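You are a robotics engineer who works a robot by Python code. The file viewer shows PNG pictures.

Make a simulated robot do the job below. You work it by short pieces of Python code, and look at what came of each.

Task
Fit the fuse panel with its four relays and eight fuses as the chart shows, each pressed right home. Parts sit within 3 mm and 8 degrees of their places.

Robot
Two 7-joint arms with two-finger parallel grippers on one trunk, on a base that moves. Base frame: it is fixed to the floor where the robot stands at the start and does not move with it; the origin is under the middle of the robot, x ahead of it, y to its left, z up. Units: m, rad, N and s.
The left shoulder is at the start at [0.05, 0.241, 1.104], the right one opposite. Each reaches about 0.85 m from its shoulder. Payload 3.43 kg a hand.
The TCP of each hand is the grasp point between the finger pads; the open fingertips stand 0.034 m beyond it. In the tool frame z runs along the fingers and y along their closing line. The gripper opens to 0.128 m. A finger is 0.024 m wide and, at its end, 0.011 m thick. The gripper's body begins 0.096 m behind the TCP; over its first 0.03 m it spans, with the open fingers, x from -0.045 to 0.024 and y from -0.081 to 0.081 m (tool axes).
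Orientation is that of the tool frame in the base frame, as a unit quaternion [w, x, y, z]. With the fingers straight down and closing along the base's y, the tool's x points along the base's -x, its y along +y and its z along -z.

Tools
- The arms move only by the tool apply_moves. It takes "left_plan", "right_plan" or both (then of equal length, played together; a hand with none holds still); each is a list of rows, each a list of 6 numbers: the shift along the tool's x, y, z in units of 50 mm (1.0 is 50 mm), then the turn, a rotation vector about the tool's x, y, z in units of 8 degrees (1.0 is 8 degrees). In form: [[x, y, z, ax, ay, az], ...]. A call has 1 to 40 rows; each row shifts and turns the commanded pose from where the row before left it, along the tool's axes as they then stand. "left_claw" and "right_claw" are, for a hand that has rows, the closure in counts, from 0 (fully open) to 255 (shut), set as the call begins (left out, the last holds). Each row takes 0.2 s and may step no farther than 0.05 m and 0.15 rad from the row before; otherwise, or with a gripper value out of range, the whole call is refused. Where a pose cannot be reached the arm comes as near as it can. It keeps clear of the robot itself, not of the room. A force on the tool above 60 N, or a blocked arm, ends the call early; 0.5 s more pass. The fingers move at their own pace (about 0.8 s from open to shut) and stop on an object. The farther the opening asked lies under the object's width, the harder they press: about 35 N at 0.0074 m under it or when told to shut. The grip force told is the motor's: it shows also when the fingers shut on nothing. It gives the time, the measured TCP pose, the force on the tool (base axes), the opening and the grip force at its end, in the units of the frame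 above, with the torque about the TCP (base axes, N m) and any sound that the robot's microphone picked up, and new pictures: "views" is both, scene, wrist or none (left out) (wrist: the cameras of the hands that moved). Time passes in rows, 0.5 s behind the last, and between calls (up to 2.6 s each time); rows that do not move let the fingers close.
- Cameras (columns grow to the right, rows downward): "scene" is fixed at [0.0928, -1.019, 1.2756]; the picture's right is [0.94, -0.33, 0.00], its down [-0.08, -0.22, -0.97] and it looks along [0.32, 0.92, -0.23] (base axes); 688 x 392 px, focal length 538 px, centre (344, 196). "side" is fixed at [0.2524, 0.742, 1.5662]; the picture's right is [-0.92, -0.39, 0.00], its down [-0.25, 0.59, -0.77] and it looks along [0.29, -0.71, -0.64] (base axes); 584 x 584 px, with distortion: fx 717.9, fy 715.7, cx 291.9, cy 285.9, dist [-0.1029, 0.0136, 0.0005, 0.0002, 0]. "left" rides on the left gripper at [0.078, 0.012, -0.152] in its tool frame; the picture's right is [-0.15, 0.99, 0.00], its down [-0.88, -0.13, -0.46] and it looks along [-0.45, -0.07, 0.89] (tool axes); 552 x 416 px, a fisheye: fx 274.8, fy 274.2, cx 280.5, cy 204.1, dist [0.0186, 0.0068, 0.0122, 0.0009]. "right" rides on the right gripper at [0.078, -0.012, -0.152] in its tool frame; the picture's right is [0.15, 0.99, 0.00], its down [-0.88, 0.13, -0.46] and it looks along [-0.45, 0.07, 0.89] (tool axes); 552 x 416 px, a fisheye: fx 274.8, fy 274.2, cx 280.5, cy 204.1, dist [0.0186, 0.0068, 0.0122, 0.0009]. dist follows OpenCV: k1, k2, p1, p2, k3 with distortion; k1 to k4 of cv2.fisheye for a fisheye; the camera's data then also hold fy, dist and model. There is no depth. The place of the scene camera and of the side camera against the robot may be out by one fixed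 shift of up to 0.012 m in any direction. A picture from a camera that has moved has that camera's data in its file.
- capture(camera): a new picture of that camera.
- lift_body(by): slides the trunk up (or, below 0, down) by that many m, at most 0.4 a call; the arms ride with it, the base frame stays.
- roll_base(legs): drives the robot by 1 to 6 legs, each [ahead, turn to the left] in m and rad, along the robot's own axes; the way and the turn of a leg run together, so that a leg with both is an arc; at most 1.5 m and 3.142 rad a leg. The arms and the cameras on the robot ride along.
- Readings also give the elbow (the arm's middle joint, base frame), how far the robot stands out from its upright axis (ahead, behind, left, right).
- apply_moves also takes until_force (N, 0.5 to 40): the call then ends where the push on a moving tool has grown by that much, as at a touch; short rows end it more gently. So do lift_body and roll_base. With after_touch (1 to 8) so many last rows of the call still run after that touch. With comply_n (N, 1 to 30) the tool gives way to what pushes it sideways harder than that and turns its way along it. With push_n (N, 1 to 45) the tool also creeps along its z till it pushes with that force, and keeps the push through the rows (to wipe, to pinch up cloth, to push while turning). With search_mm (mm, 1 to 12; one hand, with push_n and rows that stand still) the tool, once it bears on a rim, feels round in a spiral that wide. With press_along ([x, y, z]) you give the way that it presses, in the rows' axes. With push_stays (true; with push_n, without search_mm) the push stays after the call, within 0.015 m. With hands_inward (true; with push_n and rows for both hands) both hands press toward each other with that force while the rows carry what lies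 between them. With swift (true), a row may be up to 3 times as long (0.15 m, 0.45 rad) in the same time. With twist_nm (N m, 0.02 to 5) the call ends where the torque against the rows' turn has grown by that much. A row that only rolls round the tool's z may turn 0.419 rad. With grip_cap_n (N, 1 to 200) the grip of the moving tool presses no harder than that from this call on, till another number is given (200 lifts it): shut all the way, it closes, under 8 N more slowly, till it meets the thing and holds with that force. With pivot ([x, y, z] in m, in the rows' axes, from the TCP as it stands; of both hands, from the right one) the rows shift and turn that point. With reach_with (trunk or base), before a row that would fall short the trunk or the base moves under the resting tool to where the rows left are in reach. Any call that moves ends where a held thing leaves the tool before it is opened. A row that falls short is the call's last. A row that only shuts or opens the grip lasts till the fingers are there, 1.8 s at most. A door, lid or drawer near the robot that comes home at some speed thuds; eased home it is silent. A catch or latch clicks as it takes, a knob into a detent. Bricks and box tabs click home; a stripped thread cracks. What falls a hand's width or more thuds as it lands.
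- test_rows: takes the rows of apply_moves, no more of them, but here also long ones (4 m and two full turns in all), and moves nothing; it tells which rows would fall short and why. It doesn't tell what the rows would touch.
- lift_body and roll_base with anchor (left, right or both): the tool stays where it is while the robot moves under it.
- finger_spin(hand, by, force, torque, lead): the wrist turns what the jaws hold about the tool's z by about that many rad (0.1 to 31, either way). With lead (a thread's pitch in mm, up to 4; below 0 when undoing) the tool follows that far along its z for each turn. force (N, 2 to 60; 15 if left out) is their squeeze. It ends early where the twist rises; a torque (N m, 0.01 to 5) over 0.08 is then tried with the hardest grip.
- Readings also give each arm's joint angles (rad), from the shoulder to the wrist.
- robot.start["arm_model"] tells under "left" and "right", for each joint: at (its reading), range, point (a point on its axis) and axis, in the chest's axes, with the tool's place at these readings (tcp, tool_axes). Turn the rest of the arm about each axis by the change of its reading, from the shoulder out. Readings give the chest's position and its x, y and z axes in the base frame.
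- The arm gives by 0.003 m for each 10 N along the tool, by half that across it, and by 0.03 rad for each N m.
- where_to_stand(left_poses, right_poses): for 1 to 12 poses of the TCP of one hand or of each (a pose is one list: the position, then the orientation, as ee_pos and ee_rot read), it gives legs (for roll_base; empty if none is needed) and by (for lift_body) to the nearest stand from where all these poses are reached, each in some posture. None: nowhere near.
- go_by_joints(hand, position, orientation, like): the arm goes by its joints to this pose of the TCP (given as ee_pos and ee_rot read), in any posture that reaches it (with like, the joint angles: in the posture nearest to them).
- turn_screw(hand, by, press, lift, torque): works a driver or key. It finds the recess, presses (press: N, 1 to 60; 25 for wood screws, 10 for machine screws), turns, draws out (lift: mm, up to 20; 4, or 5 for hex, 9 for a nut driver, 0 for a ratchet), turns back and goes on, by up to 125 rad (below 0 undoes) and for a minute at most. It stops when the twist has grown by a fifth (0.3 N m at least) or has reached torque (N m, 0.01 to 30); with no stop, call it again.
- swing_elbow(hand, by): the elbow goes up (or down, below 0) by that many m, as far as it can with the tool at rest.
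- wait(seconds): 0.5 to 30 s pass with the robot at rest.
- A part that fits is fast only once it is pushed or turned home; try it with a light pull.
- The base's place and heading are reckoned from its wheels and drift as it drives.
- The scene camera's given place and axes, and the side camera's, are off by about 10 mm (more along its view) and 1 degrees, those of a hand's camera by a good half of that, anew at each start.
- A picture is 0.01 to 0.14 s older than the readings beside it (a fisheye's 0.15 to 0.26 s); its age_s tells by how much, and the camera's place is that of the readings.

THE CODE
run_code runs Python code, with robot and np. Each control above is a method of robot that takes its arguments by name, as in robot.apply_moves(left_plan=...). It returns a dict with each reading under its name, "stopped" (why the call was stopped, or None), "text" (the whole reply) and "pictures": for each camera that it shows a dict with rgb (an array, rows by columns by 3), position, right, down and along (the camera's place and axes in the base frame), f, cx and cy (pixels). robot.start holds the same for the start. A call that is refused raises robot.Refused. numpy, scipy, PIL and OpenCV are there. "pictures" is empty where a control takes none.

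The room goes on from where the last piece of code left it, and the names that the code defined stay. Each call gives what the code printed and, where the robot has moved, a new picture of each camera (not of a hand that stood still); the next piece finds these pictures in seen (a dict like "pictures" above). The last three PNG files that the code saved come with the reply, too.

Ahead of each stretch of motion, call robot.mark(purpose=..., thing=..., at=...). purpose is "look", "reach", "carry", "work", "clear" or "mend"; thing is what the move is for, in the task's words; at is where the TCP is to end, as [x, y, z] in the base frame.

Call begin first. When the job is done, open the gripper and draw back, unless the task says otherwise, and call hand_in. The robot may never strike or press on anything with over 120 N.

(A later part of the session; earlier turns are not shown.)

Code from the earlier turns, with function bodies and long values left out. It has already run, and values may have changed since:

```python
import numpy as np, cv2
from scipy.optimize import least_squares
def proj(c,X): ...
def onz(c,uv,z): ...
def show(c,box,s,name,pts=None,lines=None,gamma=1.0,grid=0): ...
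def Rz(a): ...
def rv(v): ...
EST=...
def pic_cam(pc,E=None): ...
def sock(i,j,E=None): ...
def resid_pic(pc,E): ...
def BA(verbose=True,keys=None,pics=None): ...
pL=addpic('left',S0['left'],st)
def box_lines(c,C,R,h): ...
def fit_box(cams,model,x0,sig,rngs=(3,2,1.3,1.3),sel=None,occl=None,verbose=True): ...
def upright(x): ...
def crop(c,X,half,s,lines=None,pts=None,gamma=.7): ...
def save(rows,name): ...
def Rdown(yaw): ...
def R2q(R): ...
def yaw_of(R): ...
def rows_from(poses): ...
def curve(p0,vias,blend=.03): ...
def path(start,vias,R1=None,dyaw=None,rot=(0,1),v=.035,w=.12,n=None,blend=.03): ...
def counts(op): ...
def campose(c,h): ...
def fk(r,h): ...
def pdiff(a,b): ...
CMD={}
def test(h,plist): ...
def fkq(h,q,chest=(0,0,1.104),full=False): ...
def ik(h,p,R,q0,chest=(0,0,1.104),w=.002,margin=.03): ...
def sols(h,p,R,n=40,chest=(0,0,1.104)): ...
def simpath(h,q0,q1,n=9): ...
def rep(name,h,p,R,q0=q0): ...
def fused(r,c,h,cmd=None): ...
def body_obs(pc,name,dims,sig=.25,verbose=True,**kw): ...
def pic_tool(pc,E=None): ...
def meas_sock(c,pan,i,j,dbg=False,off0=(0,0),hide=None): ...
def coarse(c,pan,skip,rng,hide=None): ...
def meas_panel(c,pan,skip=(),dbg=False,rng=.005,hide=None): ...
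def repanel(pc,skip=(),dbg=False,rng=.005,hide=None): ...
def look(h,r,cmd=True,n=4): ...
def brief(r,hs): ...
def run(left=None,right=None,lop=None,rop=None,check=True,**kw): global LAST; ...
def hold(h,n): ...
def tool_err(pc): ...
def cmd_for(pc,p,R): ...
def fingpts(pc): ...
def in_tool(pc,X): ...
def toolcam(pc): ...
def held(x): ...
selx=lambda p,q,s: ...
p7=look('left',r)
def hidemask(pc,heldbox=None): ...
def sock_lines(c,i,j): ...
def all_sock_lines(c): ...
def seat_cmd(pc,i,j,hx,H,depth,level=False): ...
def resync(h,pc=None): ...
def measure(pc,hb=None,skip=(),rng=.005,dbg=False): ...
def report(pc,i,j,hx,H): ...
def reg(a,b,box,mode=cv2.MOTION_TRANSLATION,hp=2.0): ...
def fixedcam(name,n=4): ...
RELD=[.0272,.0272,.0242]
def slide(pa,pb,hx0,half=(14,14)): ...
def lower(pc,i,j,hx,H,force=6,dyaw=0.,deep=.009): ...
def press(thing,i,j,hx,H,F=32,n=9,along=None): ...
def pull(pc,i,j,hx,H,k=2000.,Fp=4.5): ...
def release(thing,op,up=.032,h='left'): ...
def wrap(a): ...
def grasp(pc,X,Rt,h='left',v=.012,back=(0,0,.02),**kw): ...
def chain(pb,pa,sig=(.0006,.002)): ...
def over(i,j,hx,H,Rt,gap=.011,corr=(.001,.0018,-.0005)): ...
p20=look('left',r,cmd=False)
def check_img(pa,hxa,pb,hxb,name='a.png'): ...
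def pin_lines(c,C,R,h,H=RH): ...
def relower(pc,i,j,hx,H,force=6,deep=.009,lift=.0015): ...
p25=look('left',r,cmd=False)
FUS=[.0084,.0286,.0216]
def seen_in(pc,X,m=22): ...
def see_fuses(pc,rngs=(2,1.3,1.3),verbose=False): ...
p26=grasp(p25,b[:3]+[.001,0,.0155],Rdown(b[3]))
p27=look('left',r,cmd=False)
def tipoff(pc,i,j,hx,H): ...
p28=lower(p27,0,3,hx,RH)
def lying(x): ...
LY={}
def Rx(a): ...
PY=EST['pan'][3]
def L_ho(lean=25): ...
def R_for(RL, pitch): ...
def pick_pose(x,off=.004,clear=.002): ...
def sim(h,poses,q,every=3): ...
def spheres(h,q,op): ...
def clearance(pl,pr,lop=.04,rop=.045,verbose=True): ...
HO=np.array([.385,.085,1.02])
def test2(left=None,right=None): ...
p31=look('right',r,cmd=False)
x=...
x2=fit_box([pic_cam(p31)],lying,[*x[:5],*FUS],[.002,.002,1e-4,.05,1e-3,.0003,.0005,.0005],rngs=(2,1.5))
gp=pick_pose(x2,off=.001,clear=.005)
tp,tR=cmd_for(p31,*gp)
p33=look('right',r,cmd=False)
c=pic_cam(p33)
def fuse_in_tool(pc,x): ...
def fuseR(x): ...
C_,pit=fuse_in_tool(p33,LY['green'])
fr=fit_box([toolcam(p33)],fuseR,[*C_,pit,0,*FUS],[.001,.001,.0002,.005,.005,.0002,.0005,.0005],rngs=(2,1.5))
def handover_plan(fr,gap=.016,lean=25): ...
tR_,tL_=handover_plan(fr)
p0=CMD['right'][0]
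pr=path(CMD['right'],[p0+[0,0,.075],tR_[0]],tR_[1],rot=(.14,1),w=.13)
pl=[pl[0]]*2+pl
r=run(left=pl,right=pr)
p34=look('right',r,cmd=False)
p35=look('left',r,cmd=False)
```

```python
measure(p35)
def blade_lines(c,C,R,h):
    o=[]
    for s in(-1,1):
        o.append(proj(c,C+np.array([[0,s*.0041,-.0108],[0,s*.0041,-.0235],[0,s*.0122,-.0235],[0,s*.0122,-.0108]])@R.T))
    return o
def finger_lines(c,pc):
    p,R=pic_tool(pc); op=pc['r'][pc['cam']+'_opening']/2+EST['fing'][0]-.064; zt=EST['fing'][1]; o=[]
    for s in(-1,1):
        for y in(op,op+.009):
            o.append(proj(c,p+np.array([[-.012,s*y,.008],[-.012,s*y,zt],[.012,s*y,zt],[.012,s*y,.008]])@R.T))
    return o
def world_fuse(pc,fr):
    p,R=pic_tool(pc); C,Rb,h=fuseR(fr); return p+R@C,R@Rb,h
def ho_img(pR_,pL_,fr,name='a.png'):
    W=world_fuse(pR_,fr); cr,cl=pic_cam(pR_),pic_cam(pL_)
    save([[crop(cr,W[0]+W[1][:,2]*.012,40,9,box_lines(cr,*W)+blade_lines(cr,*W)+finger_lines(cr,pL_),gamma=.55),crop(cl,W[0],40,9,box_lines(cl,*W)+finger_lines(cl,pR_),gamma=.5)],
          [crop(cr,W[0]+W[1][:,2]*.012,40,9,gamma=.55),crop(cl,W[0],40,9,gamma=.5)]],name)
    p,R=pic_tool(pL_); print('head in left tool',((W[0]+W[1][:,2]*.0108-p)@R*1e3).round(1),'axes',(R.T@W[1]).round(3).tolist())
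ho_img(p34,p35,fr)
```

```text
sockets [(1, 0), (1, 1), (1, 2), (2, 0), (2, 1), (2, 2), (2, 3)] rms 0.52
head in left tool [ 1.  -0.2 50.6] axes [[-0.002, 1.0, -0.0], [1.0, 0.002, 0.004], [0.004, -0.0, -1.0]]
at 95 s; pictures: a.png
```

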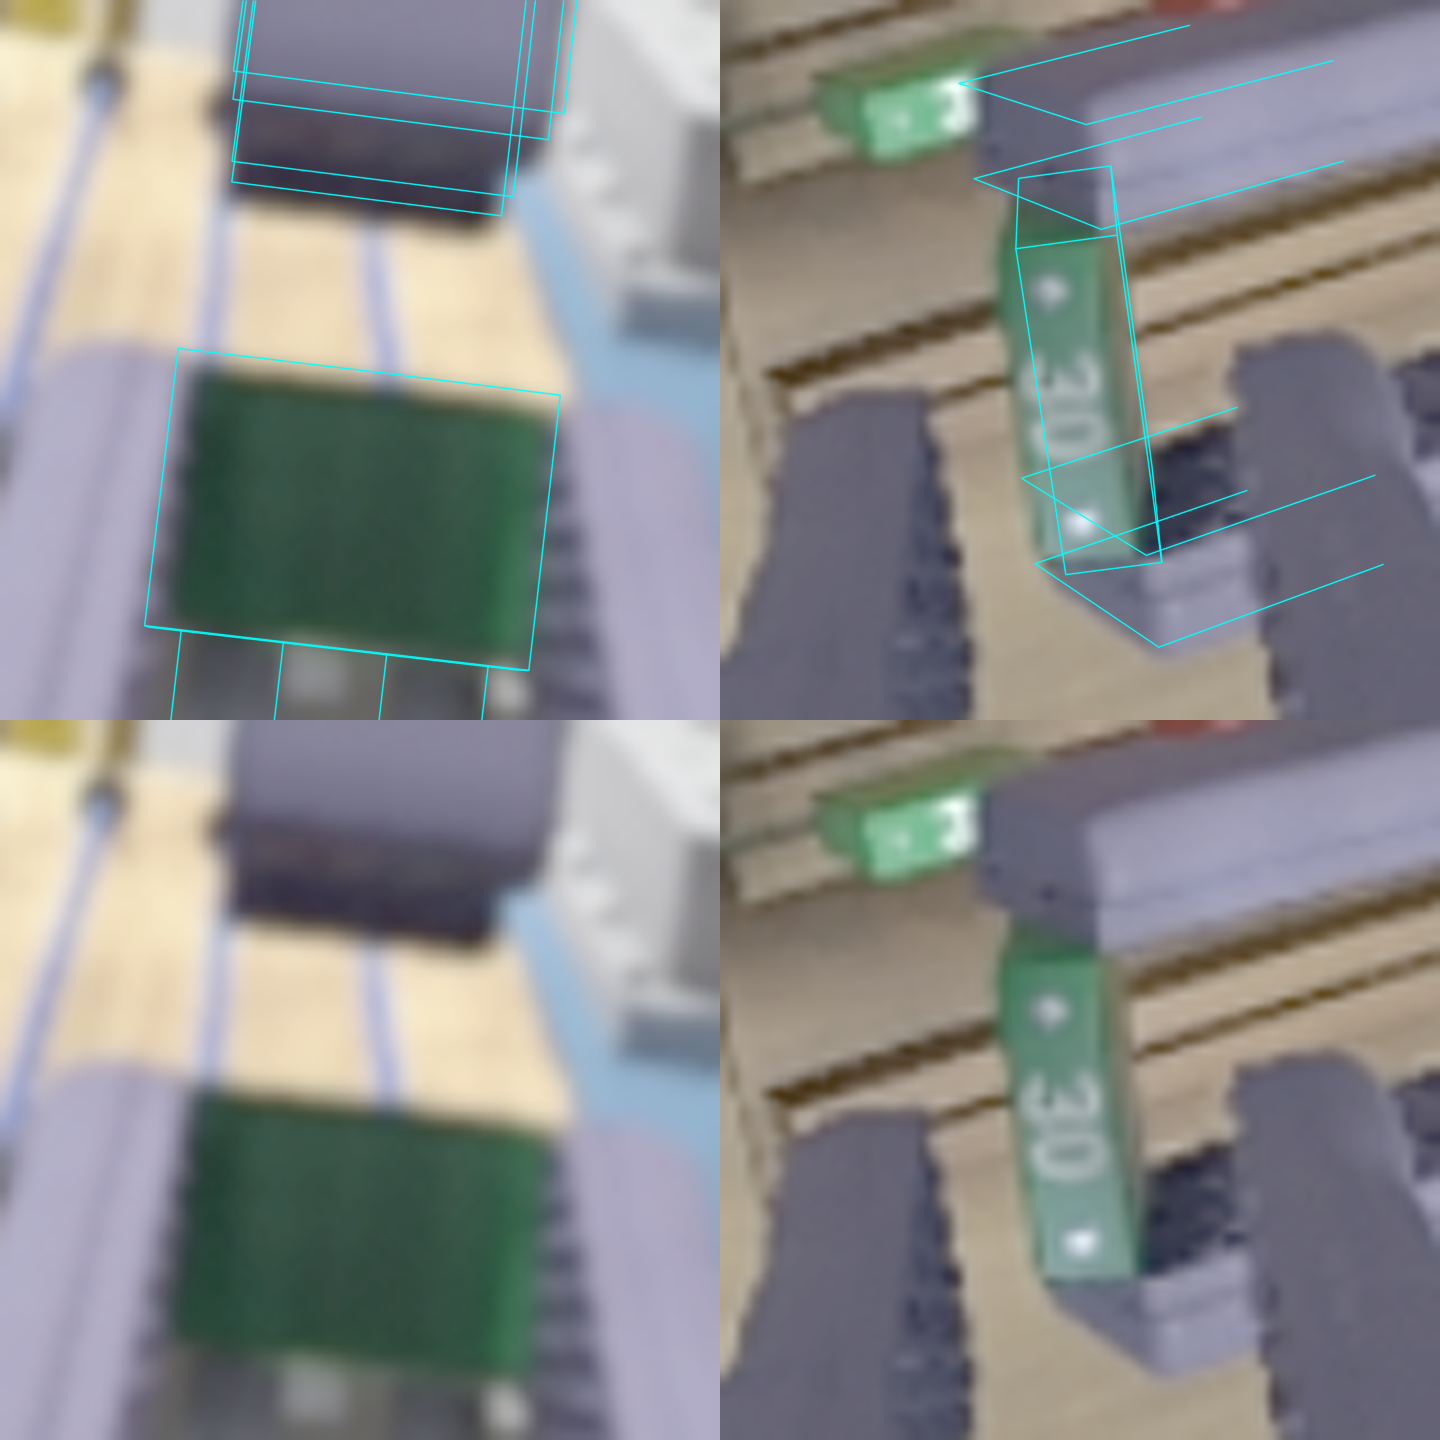

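```python
FH=[.0286,.0084,.0216]; FHt=.0343
topsel=lambda p,q,s:p[2]>0 and q[2]>0
def head_fit(pc,x0,rngs=(3,2,1.3,1.3),sz=1e-4,sel=topsel):
    return fit_box([toolcam(pc)],held,[*x0,0,0,0,*FH],[.002,.002,sz,.002,.002,.03,.0004,.0003,.0003],rngs=rngs,sel=sel)
hf=head_fit(p35,[.0014,-.0019,.050])
def take(hf,depth=.019):
    p0,R0=CMD['left']; R1=R0@rv([0,0,hf[5]*.7])
    a=p0+R0@[hf[0],hf[1]-.0002,.008]; b=p0+R0@[hf[0],hf[1]-.0002,hf[2]-depth]
    r=run(left=[CMD['left'],((p0+a)/2,R1),(a,R1)]+[(p,R1) for p in np.linspace(a,b,5)[1:]],until_force=4)
    return r
robot.mark(purpose='reach',thing='green 30 fuse in the right hand',at=(CMD['left'][0]+CMD['left'][1][:,2]*.031).tolist())
r=take(hf)
p36=look('right',r,cmd=False); p37=look('left',r,cmd=False); measure(p37)
ho_img(p36,p37,fr)
```

```text
fit [ 1.9 -2.6 50.  -0.   0.  19.1 28.4  8.2 21.6] sd [0.1 0.1 0.1 2.  2.  8.  0.2 0.1 0.3] n [58] rms px 0.45
left t 96.5 pos [0.3859, 0.0963, 1.0355] F [0.2, 0.5, 0.1] M [-0.01, 0.0, 0.02] open 0.0215 grip 0.0 q [ 2.27  0.81 -1.93  1.98 -0.85  1.17  1.02] chest z 1.1048
  >> None ["left joints allow a turn about the tool's z of: [4.189, -2.443]"]
pic 36 read [-0.6  0.4  0.   1.7  0.1 -4. ] cam [-0.2 -0.8  0.2  1.2  1.7 -3.4] fk [ 0.9  0.2  0.6  2.7 -0.2 -5.3]
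pic 37 read [-1.   0.8 -0.5 -1.2  3.5  2.4] cam [-0.   0.8 -0.4 -1.2  5.1  5.6] fk [-1.1  1.5 -1.  -0.7  6.1  4.5]
sockets [(1, 0), (1, 1), (1, 2), (1, 3), (2, 0), (2, 1), (2, 2), (2, 3)] rms 0.52
head in left tool [-1.1  2.8 19.6] axes [[0.006, 1.0, -0.003], [1.0, -0.006, 0.004], [0.004, -0.003, -1.0]]
at 96 s; pictures: scene, left, side, a.png
```

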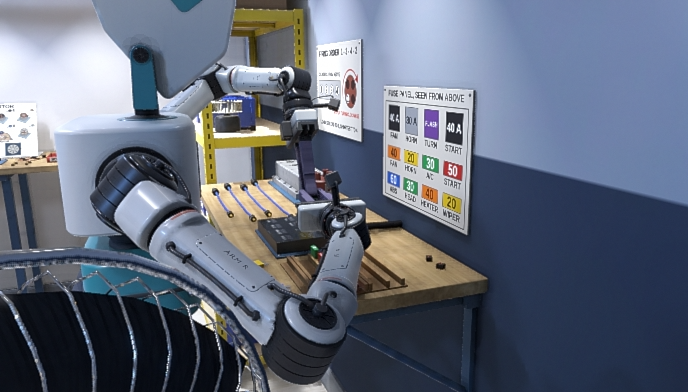

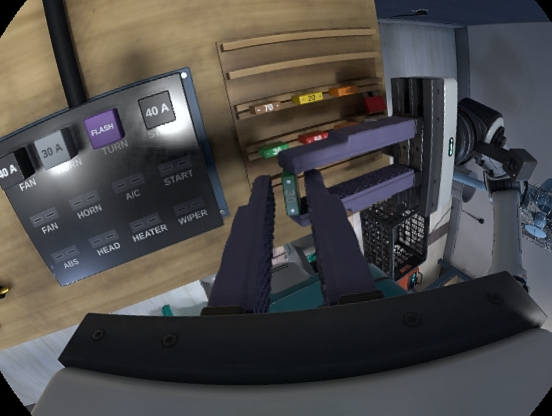

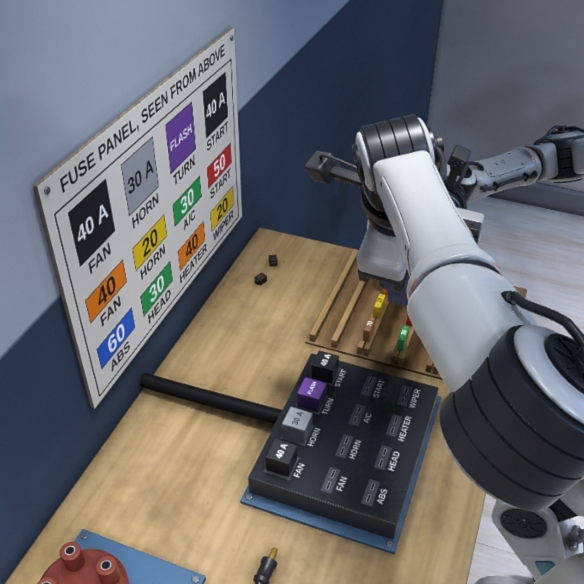

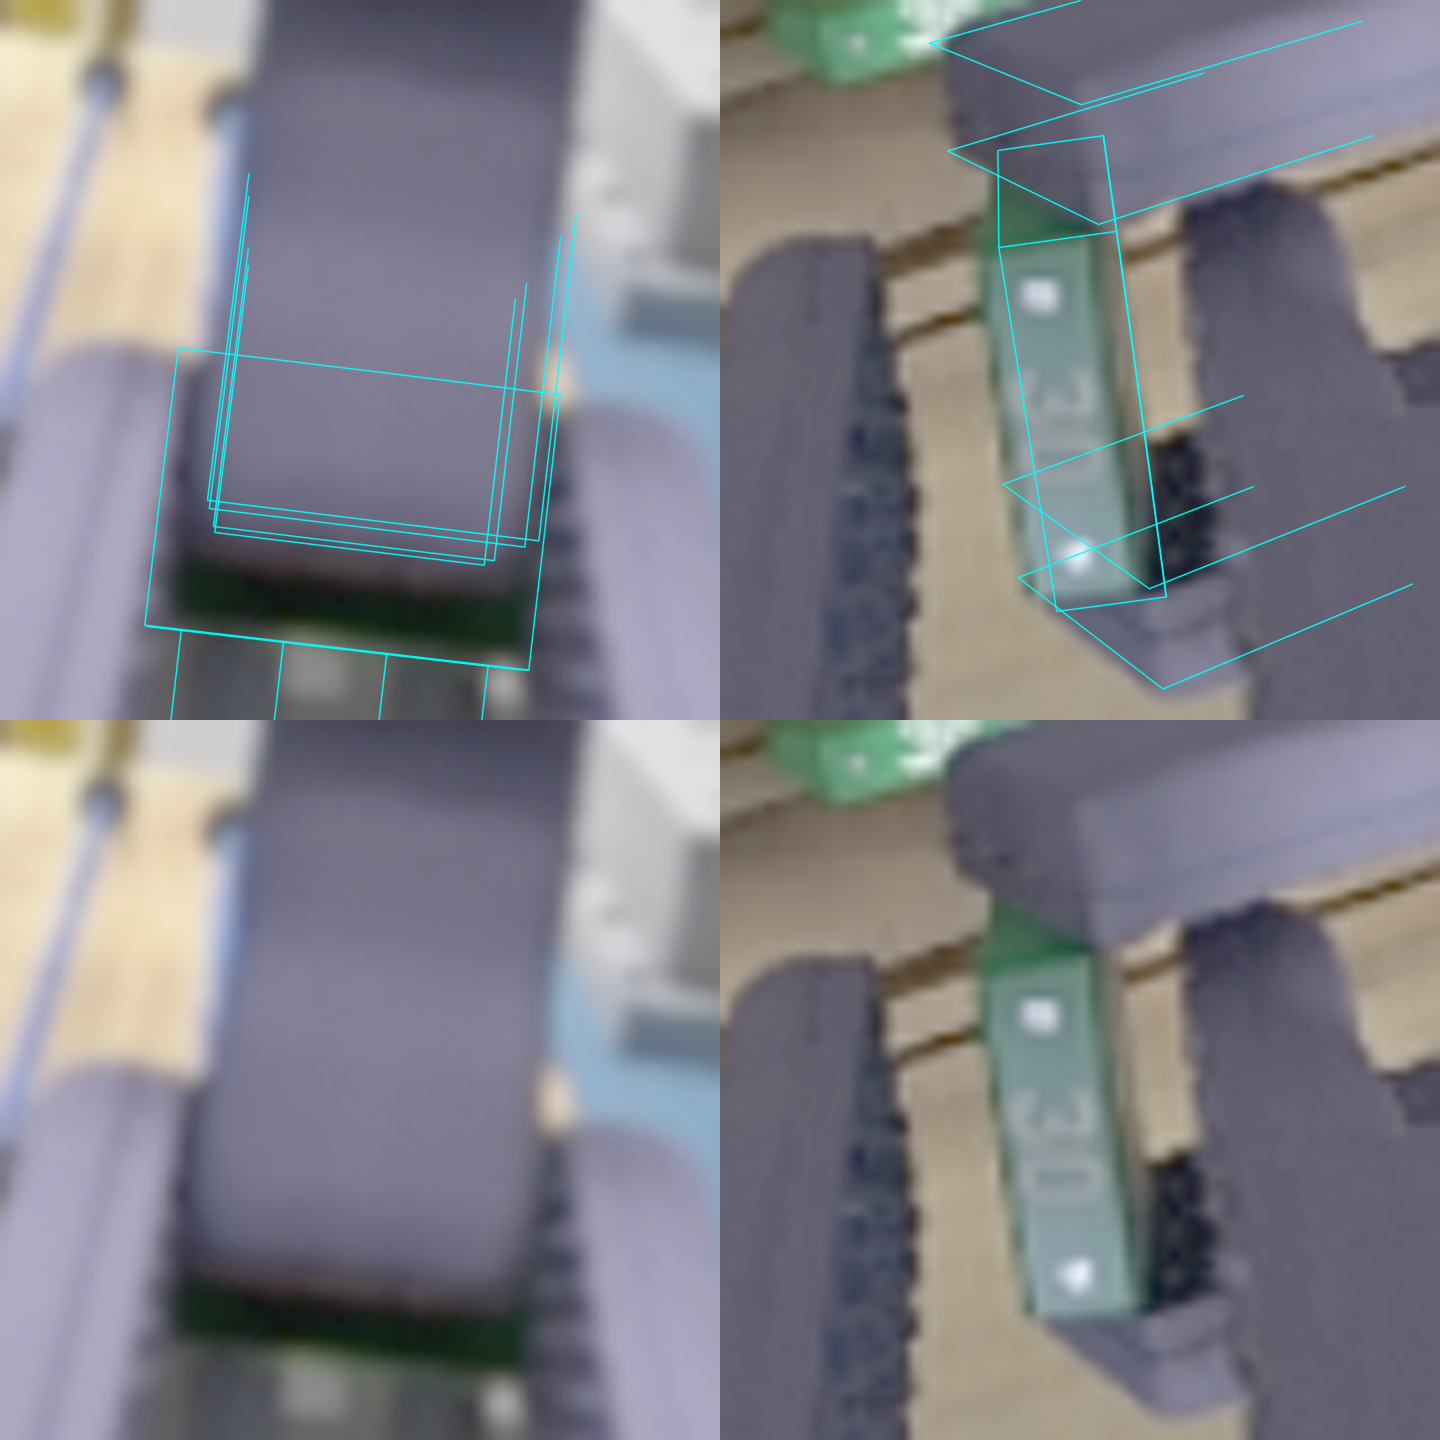

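```python
r=run(left=hold('left',3),lop=0.,check=False); brief(r,['right'])
p38=look('right',r,cmd=False); p39=look('left',r,cmd=False)
ho_img(p38,p39,fr)
def dots(c,C,R,a=.0102,rad=3):
    """pixel centres of the two metal dots on a fuse's head; C top centre, R[:,k] width axis"""
    g=c['rgb'].astype(float).min(2); out=[]
    for s in(-1,1):
        u=proj(c,C+s*a*R)[0]; x,y=u.round().astype(int); w=g[y-rad:y+rad+1,x-rad:x+rad+1]
        k=np.unravel_index(cv2.GaussianBlur(w,(0,0),.8).argmax(),w.shape); x+=k[1]-rad; y+=k[0]-rad
        w=g[y-3:y+4,x-3:x+4]; bg=np.median(np.r_[w[0],w[-1],w[:,0],w[:,-1]]); w=np.maximum(w-bg-.25*(w.max()-bg),0)
        Y,X=np.mgrid[-3:4,-3:4]; out.append([x+(w*X).sum()/w.sum(),y+(w*Y).sum()/w.sum()])
    return np.array(out)
for pc in(p25,p26):
  for n in('g30','r50','o1','o2','y20'):
    if not seen_in(pc,EST[('body',n)][:3]): continue
    b=EST[('body',n)]; c=pic_cam(pc); X=onz(c,dots(c,b[:3],Rz(b[3])[:,1]),b[2]); print(pc['id'],n,(np.linalg.norm(X[0]-X[1])*1e3).round(2),((X.mean(0)-b[:3])*1e3).round(1),b[2].round(4))
```

```text
left t 97.6 pos [0.3857, 0.0964, 1.0348] F [-1.0, -2.2, 2.1] M [-0.45, 0.05, 0.0] open 0.008 grip 34.9 q [ 2.27  0.82 -1.93  1.98 -0.85  1.16  1.01] chest z 1.1048
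  >> None ["left joints allow a turn about the tool's z of: [4.189, -2.443]"]
right t 97.6 pos [0.385, 0.0516, 1.0075] F [2.3, 1.8, -1.3] M [0.32, 0.0, -0.01] open 0.0281 grip 34.9 q [ 0.83  0.75 -1.07  2.02 -0.7   0.48 -1.3 ] chest z 1.1048
  >> None ["left joints allow a turn about the tool's z of: [4.189, -2.443]"]
pic 38 read [-0.7  0.9 -0.1 10.7  1.1 -5. ] cam [-0.1  0.6  0.  13.   2.1 -4.3] fk [ 0.   1.2  0.2 12.8  0.7 -4.9]
pic 39 read [ -1.2   0.9  -1.2 -15.8  -0.3   3.2] cam [ -1.   -0.1  -1.7 -16.1   3.8   4.8] fk [ -1.    0.6  -0.8 -14.6   0.2   1.3]
head in left tool [-0.8  1.7 18.9] axes [[0.009, 1.0, 0.001], [1.0, -0.009, 0.027], [0.027, 0.001, -1.0]]
25 g30 21.09 [-0.   0.1  0. ] 0.9012
25 r50 21.26 [-0.1 -0.1  0. ] 0.901
25 o1 21.15 [-0.2  0.1  0. ] 0.8998
25 o2 21.16 [-0.   0.2  0. ] 0.9007
25 y20 20.93 [-0.1  0.1  0. ] 0.9009
26 g30 21.14 [-0.3  0.1  0. ] 0.9012
26 r50 21.15 [-0.3 -0.1  0. ] 0.901
26 o1 21.3 [-0.2  0.   0. ] 0.8998
26 o2 21.13 [0.1 0.1 0. ] 0.9007
26 y20 21.03 [-0.1  0.2  0. ] 0.9009
at 98 s; pictures: scene, left, side, a.png
```

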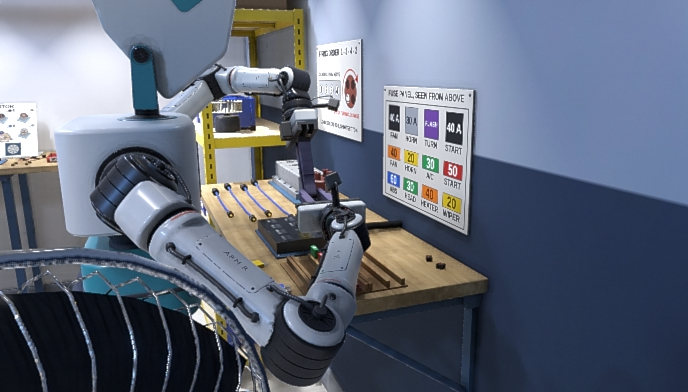

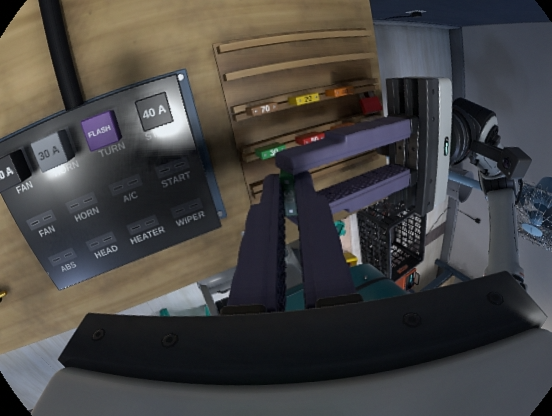

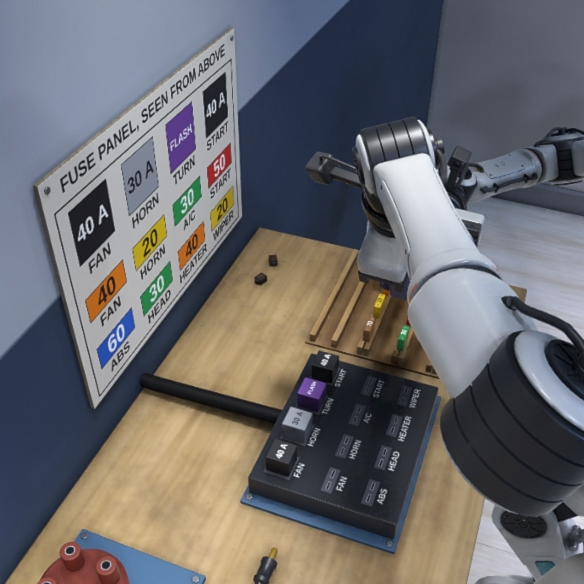

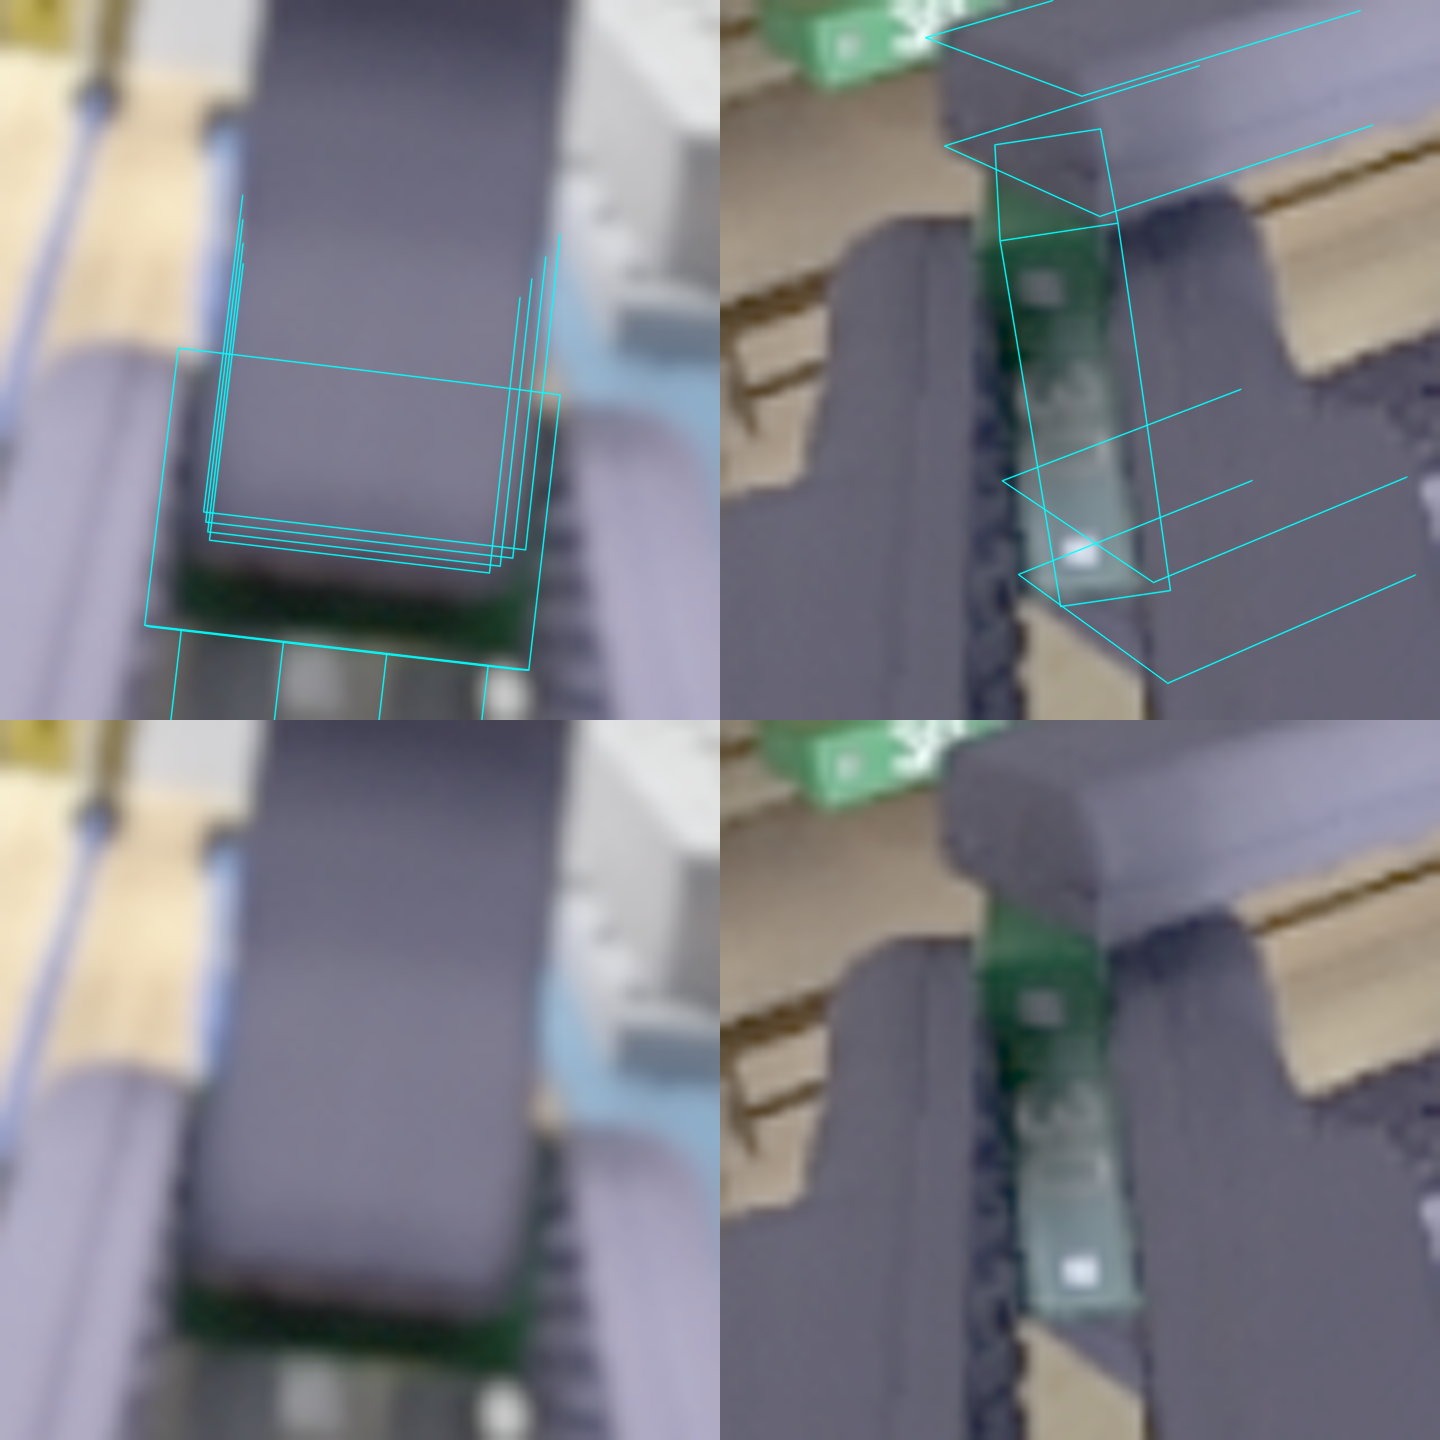

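```python
hx0=np.array([0.0,0.0002,.0165,0,0,0,*FH])
x=fit_box([pic_cam(p) for p in(pL,p27,p28)],lying,[*LY['blue'][:4],0,*FUS],[.002,.002,.002,.05,1e-3,.0003,.0003,.0003],rngs=(2,1.3,1.3)); LY['blue']=x
bp=pick_pose(LY['blue'],off=.003,clear=.001); bh=bp[0]+[0,0,.03]
robot.mark(purpose='clear',thing='green 30 fuse (right hand lets go)',at=(CMD['right'][0]-CMD['right'][1][:,2]*.03).tolist())
r=run(right=hold('right',3)+path(CMD['right'],[CMD['right'][0]-CMD['right'][1][:,2]*.03],n=3)[1:],rop=.044,check=False); brief(r,['left'])
p40=look('right',r,cmd=False); p41=look('left',r,cmd=False)
assert r['left_opening']>.006
p0,R0=CMD['right']
pr=path(CMD['right'],[p0-R0[:,2]*.04,bh+[0,0,.075],bh],bp[1],rot=(.08,.82),w=.135)
Rt=Rdown(PY+1.5*np.pi); tp=over(2,1,hx0,FHt,Rt,gap=.008,corr=(.0005,.001,0))
pl=path(CMD['left'],[tp+[0,0,.045],tp],Rt,dyaw=np.pi/2+PY,rot=(0,.85),w=.125,v=.03)
test2(pl,pr); o=clearance(pl,pr,.008,.044)
ct=toolcam(p41); cr=pic_cam(p40); p,R=pic_tool(p41); C,Rb,h=held(hx0); W=(p+R@C,R@Rb@Rz(np.pi/2),np.array(FUS)/2)
save([[crop(cr,W[0],40,9,box_lines(cr,*W)+blade_lines(cr,*W)+finger_lines(cr,p41),gamma=.55),crop(ct,hx0[:3],40,9,box_lines(ct,*held(hx0)),gamma=.5)],[crop(cr,W[0],40,9,gamma=.55),crop(ct,hx0[:3],40,9,gamma=.5)]],'a.png')
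```

```text
fit [ 277.7  -69.   868.  -120.4   -0.2    7.9   28.9   21.2] sd [0.2 0.4 0.4 5.8 1.  0.2 0.2 0.1] n [50, 84, 92] rms px 0.38
right t 99.7 pos [0.3856, 0.0193, 1.0082] F [0.7, -0.5, -0.5] M [0.01, 0.0, 0.01] open 0.0442 grip 0.0 q [ 0.78  0.83 -0.99  2.04 -0.65  0.57 -1.34] chest z 1.1048
  >> None ["right joints allow a turn about the tool's z of: [5.76, -2.094]"]
left t 99.7 pos [0.3854, 0.096, 1.034] F [-0.9, -0.7, -0.1] M [-0.02, -0.01, -0.01] open 0.0076 grip 35.1 q [ 2.27  0.81 -1.93  1.98 -0.86  1.16  1.02] chest z 1.1048
  >> None ["right joints allow a turn about the tool's z of: [5.76, -2.094]"]
pic 40 read [-0.1 -1.4  2.   1.7 -4.1  3.9] cam [-0.2 -2.4  0.5  0.1 -1.1  3.7] fk [-0.1 -1.7  1.   0.3 -5.   2.3]
pic 41 read [-1.5  0.5 -2.  -1.2  3.9  4.3] cam [-0.9  1.5 -3.   1.9  3.4  4.2] fk [-0.4  1.1 -1.2 -0.9  0.8  4.4]
20 every row is in reach
clear [0.01 0.03 0.05 0.07 0.09 0.1  0.12 0.13 0.15 0.16 0.18 0.19 0.19 0.19 0.2  0.2  0.19 0.18 0.18 0.18] 
ql [ 2.6   0.91 -2.45  2.2  -1.09  1.29  2.55] qr [ 1.62  0.46 -1.39  2.27 -1.4   1.7  -1.2 ]
at 100 s; pictures: scene, right, side, a.png
```

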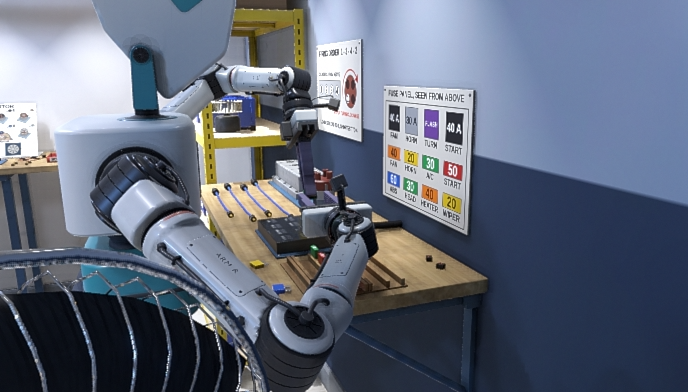

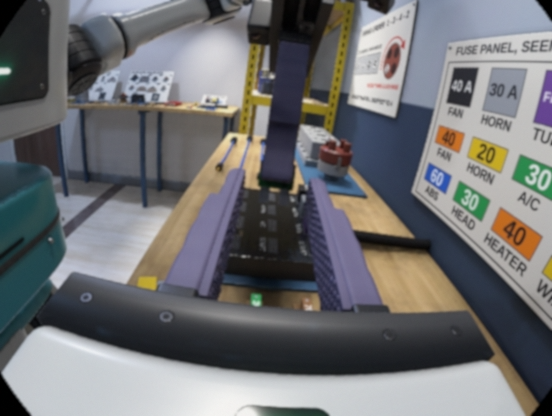

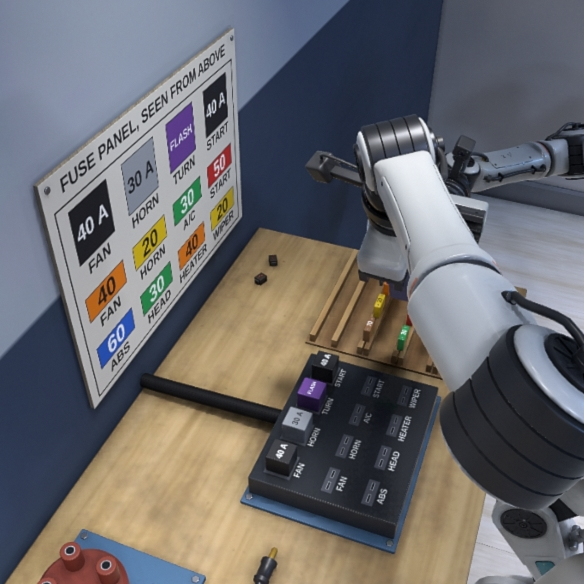

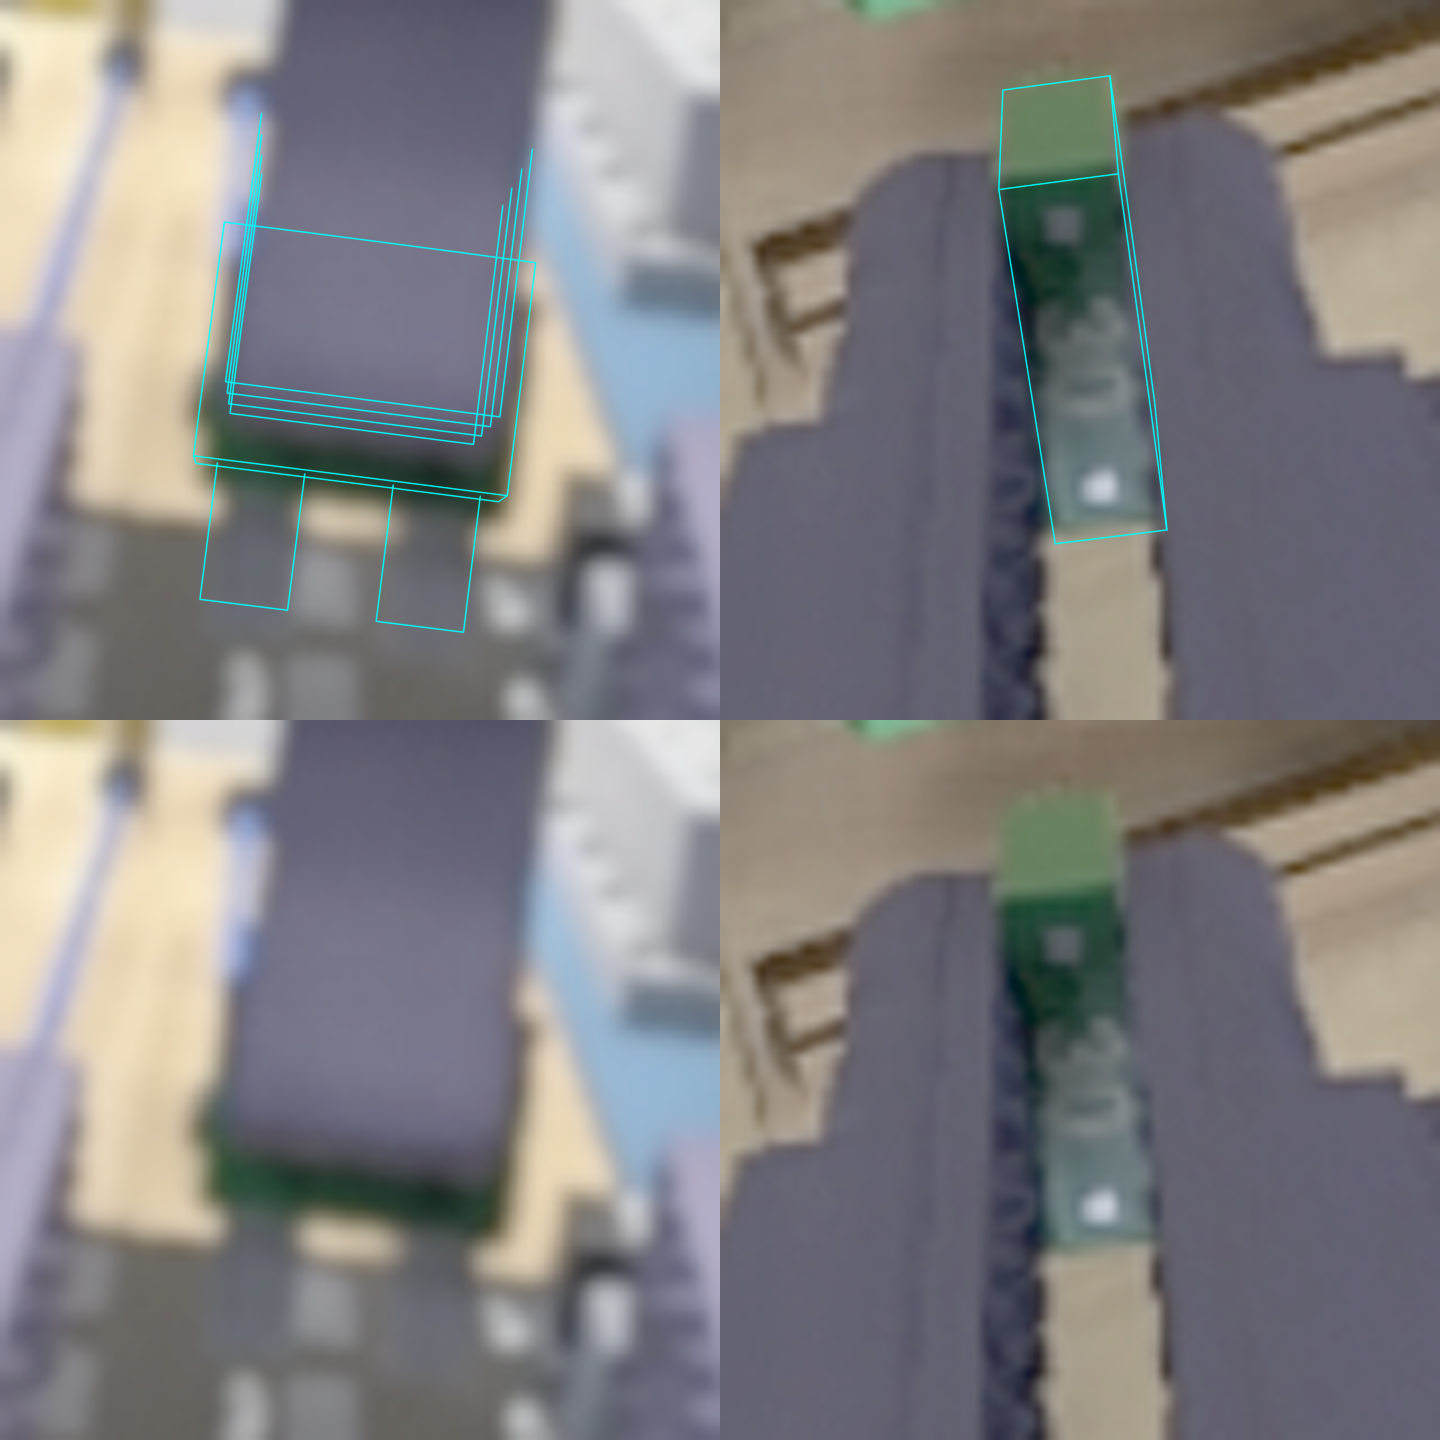

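```python
def dot_fit(pc,x0,sz=.002,sx=.003,rot=0.):
    ct=toolcam(pc); ax=rv([0,rot,0])[:,0]; u=dots(ct,np.array(x0[:3]),ax,a=.01058)
    def f(x):
        a=rv([0,rot,x[3]])[:,0]*.01058
        return np.r_[((proj(ct,np.array([x[:3]-a,x[:3]+a]))-u)/.15).ravel(),(x[2]-x0[2])/sz,(x[0]-x0[0])/sx]
    s=least_squares(f,np.r_[x0[:3],0.],x_scale=[1e-3,1e-3,1e-3,.01]); print('dots',(s.x*1e3).round(2),'res',s.fun.round(1)); return s.x
for pc in(p37,p39,p41): dot_fit(pc,[0,0,.018],sz=.01,sx=.01)
d=dot_fit(p41,[0,0,.0183],sz=.001,sx=.001)
hx0=np.array([*d[:3],0,0,0,*FH])
robot.mark(purpose='carry',thing='green 30 fuse',at=(sock(2,1)+[0,0,.04]).tolist())
tp=over(2,1,hx0,FHt,Rt,gap=.008,corr=(.0005,.001,0))
pl=path(CMD['left'],[tp+[0,0,.045],tp],Rt,dyaw=np.pi/2+PY,rot=(0,.85),w=.125,v=.03)
r=run(left=pl+[pl[-1]],right=pr)
p42=look('left',r,cmd=False); p43=look('right',r,cmd=False)
d=dot_fit(p42,hx0[:3],sz=.001,sx=.001); hx=np.array([*d[:3],0,0,0,*FH])
measure(p42,held(hx)); report(p42,2,1,hx,FHt)
check_img(p41,hx0,p42,hx)
```

```text
dots [-0.63  0.91 19.22  3.64] res [ 0.   0.  -0.  -0.   0.1 -0.1]
dots [ 0.34 -0.07 16.7   6.41] res [-0.  -0.   0.   0.  -0.1  0. ]
dots [ 0.53  0.13 16.43  2.65] res [-0.  -0.   0.   0.  -0.2  0.1]
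dots [ 0.03  0.09 17.51  2.53] res [-0.1 -0.7  0.1  0.6 -0.8  0. ]
left t 103.9 pos [0.3494, 0.2533, 0.9559] F [0.0, -0.5, 0.2] M [0.02, 0.04, 0.02] open 0.0076 grip 35.2 q [ 2.43  1.01 -2.24  2.2  -1.17  1.41  2.61] chest z 1.1065
right t 103.9 pos [0.2841, -0.0694, 0.9259] F [-0.1, -0.1, 0.0] M [0.01, -0.01, 0.01] open 0.0442 grip 0.1 q [ 1.62  0.47 -1.4   2.27 -1.42  1.69 -1.21] chest z 1.1065
  >> None ["left joints allow a turn about the tool's z of: [5.585, -0.349]", "right joints allow a turn about the tool's z of: [5.411, -1.745]"]
pic 42 read [ 1.   1.3 -2.2 -1.5  4.2 -0.2] cam [ 0.7 -0.5 -2.2 -1.7  2.1  1.9] fk [ 0.   1.1 -1.1 -0.7  3.3  0.1]
pic 43 read [ 3.4 -0.1 -1.1  3.9 -2.2 -3.7] cam [ 3.2 -0.2 -1.2  2.9 -3.8 -6.8] fk [ 3.1 -0.5 -0.8  2.1 -3.8 -2.7]
dots [ 0.53  0.07 16.73 11.77] res [-0.1 -0.8  0.1  0.8 -0.8  0.5]
sockets [(1, 0), (1, 1), (1, 2)] rms 0.55
tip-socket mm [0.23 1.59 8.1 ] yaw 0.02 tilt mrad [4.  1.6]
at 104 s; pictures: scene, right, left, side, a.png
```

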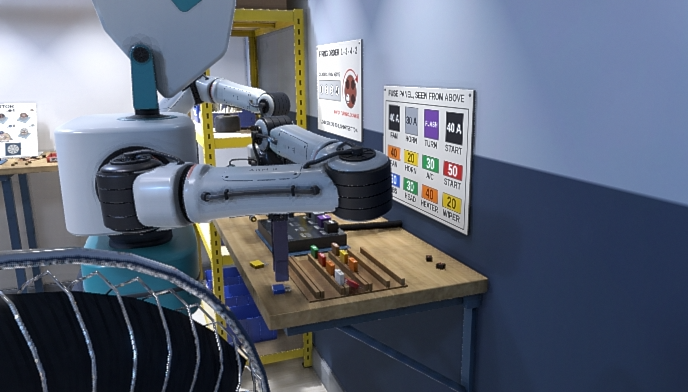

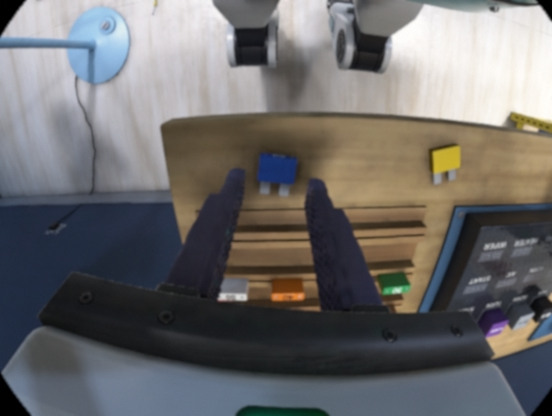

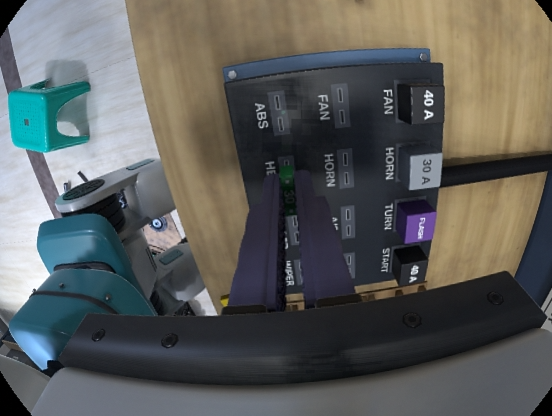

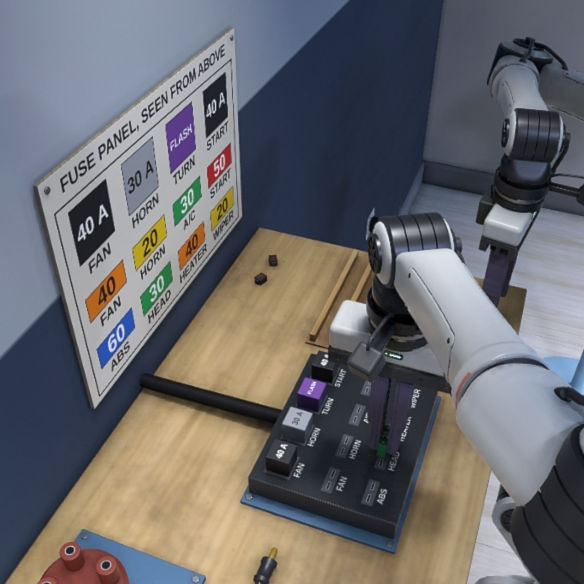

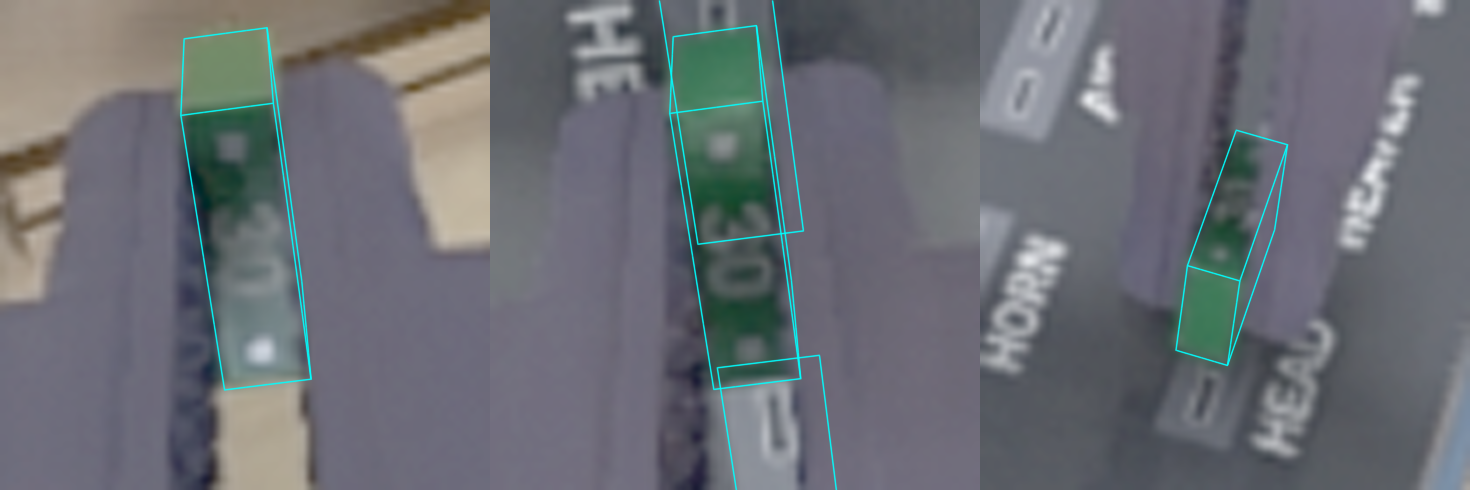

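```python
SEATED={'S%d'%j:RELD for j in range(4)}
def measure(pc,hb=None,skip=(),rng=.004,dbg=False):
    hm=hidemask(pc,hb); k=[('pose',pc['id'])]
    repanel(pc,rng=rng,hide=hm,skip=skip); BA(False,keys=k,pics=[pc])
    got=[]
    for n,dims in SEATED.items():
        b=EST[('body',n)]; c=pic_cam(pc); C,Rb,h=upright([*b,*dims])
        u=proj(c,np.array([C+Rb@(h*[i,j,l]) for i in(-1,1) for j in(-1,1) for l in(-1,1)]))
        if u.min()<4 or u[:,0].max()>547 or u[:,1].max()>411 or np.hypot(*(u-[280,204]).T).max()>300: continue
        m=np.zeros_like(hm,np.uint8); cv2.fillConvexPoly(m,cv2.convexHull(u.round().astype(np.int32)),1)
        if (hm&(m>0)).sum()>.03*m.sum(): continue
        body_obs(pc,n,dims,sig=.35,rngs=(2,1.3),verbose=False); got.append(n)
    if pc['obs']: BA(False,keys=k,pics=[pc])
    s=repanel(pc,rng=.0015,hide=hm,skip=skip,dbg=dbg)
    if pc['obs']: BA(False); print('sockets',s,got,'rms',np.sqrt(np.mean(resid_pic(pc,EST)**2)).round(2))
hx[0]=.0002; hx[2]=.0173
measure(p42,held(hx),dbg=True); report(p42,2,1,hx,FHt)
p44=lower(p42,2,1,hx,FHt,force=5)
```

```text
coarse [0. 0.]
1 0 [ 0.02 -0.19] 0.75 20.9 3.6
1 1 [-0.08  0.16] 1.02 27.4 3.1
1 2 [-0.15  0.06] 0.87 35.6 2.2
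2 0 [0.14 0.12] 0.47 16.1 6.6
sockets [(1, 0), (1, 1), (1, 2)] ['S0', 'S1', 'S2', 'S3'] rms 0.52
tip-socket mm [0.25 1.17 7.21] yaw -0.01 tilt mrad [4.2 1.3]
left t 106.4 pos [0.3486, 0.2516, 0.9439] F [1.5, -0.4, -0.4] M [0.01, 0.01, 0.03] open 0.0076 grip 35.5 q [ 2.35  1.03 -2.18  2.22 -1.22  1.42  2.64] chest z 1.1044
  >> stopped in row 10 (left hand): the force on the tool changed by as much as was asked; the commanded pose now lies on the row's line, as far along as the tool got ["left joints allow a turn about the tool's z of: [5.585, -0.349]", "stopped in row 10 (left hand): the force on the tool changed by as much as was asked; the commanded pose now lies on the row's line, as far along as the tool got"]
pic 44 read [ 0.4  0.8  2.  -1.5  4.2 -0.2] cam [ 0.2 -0.7  2.4 -1.9  3.6  3.3] fk [-0.7  1.4  1.9 -1.4  3.   0.7]
sockets [(1, 0), (1, 1), (1, 2)] ['S0', 'S1', 'S2'] rms 0.36
tip-socket mm [-0.03 -0.26 -4.58] yaw -0.04 tilt mrad [4.2 1.9]
at 106 s; pictures: scene, left, side
```

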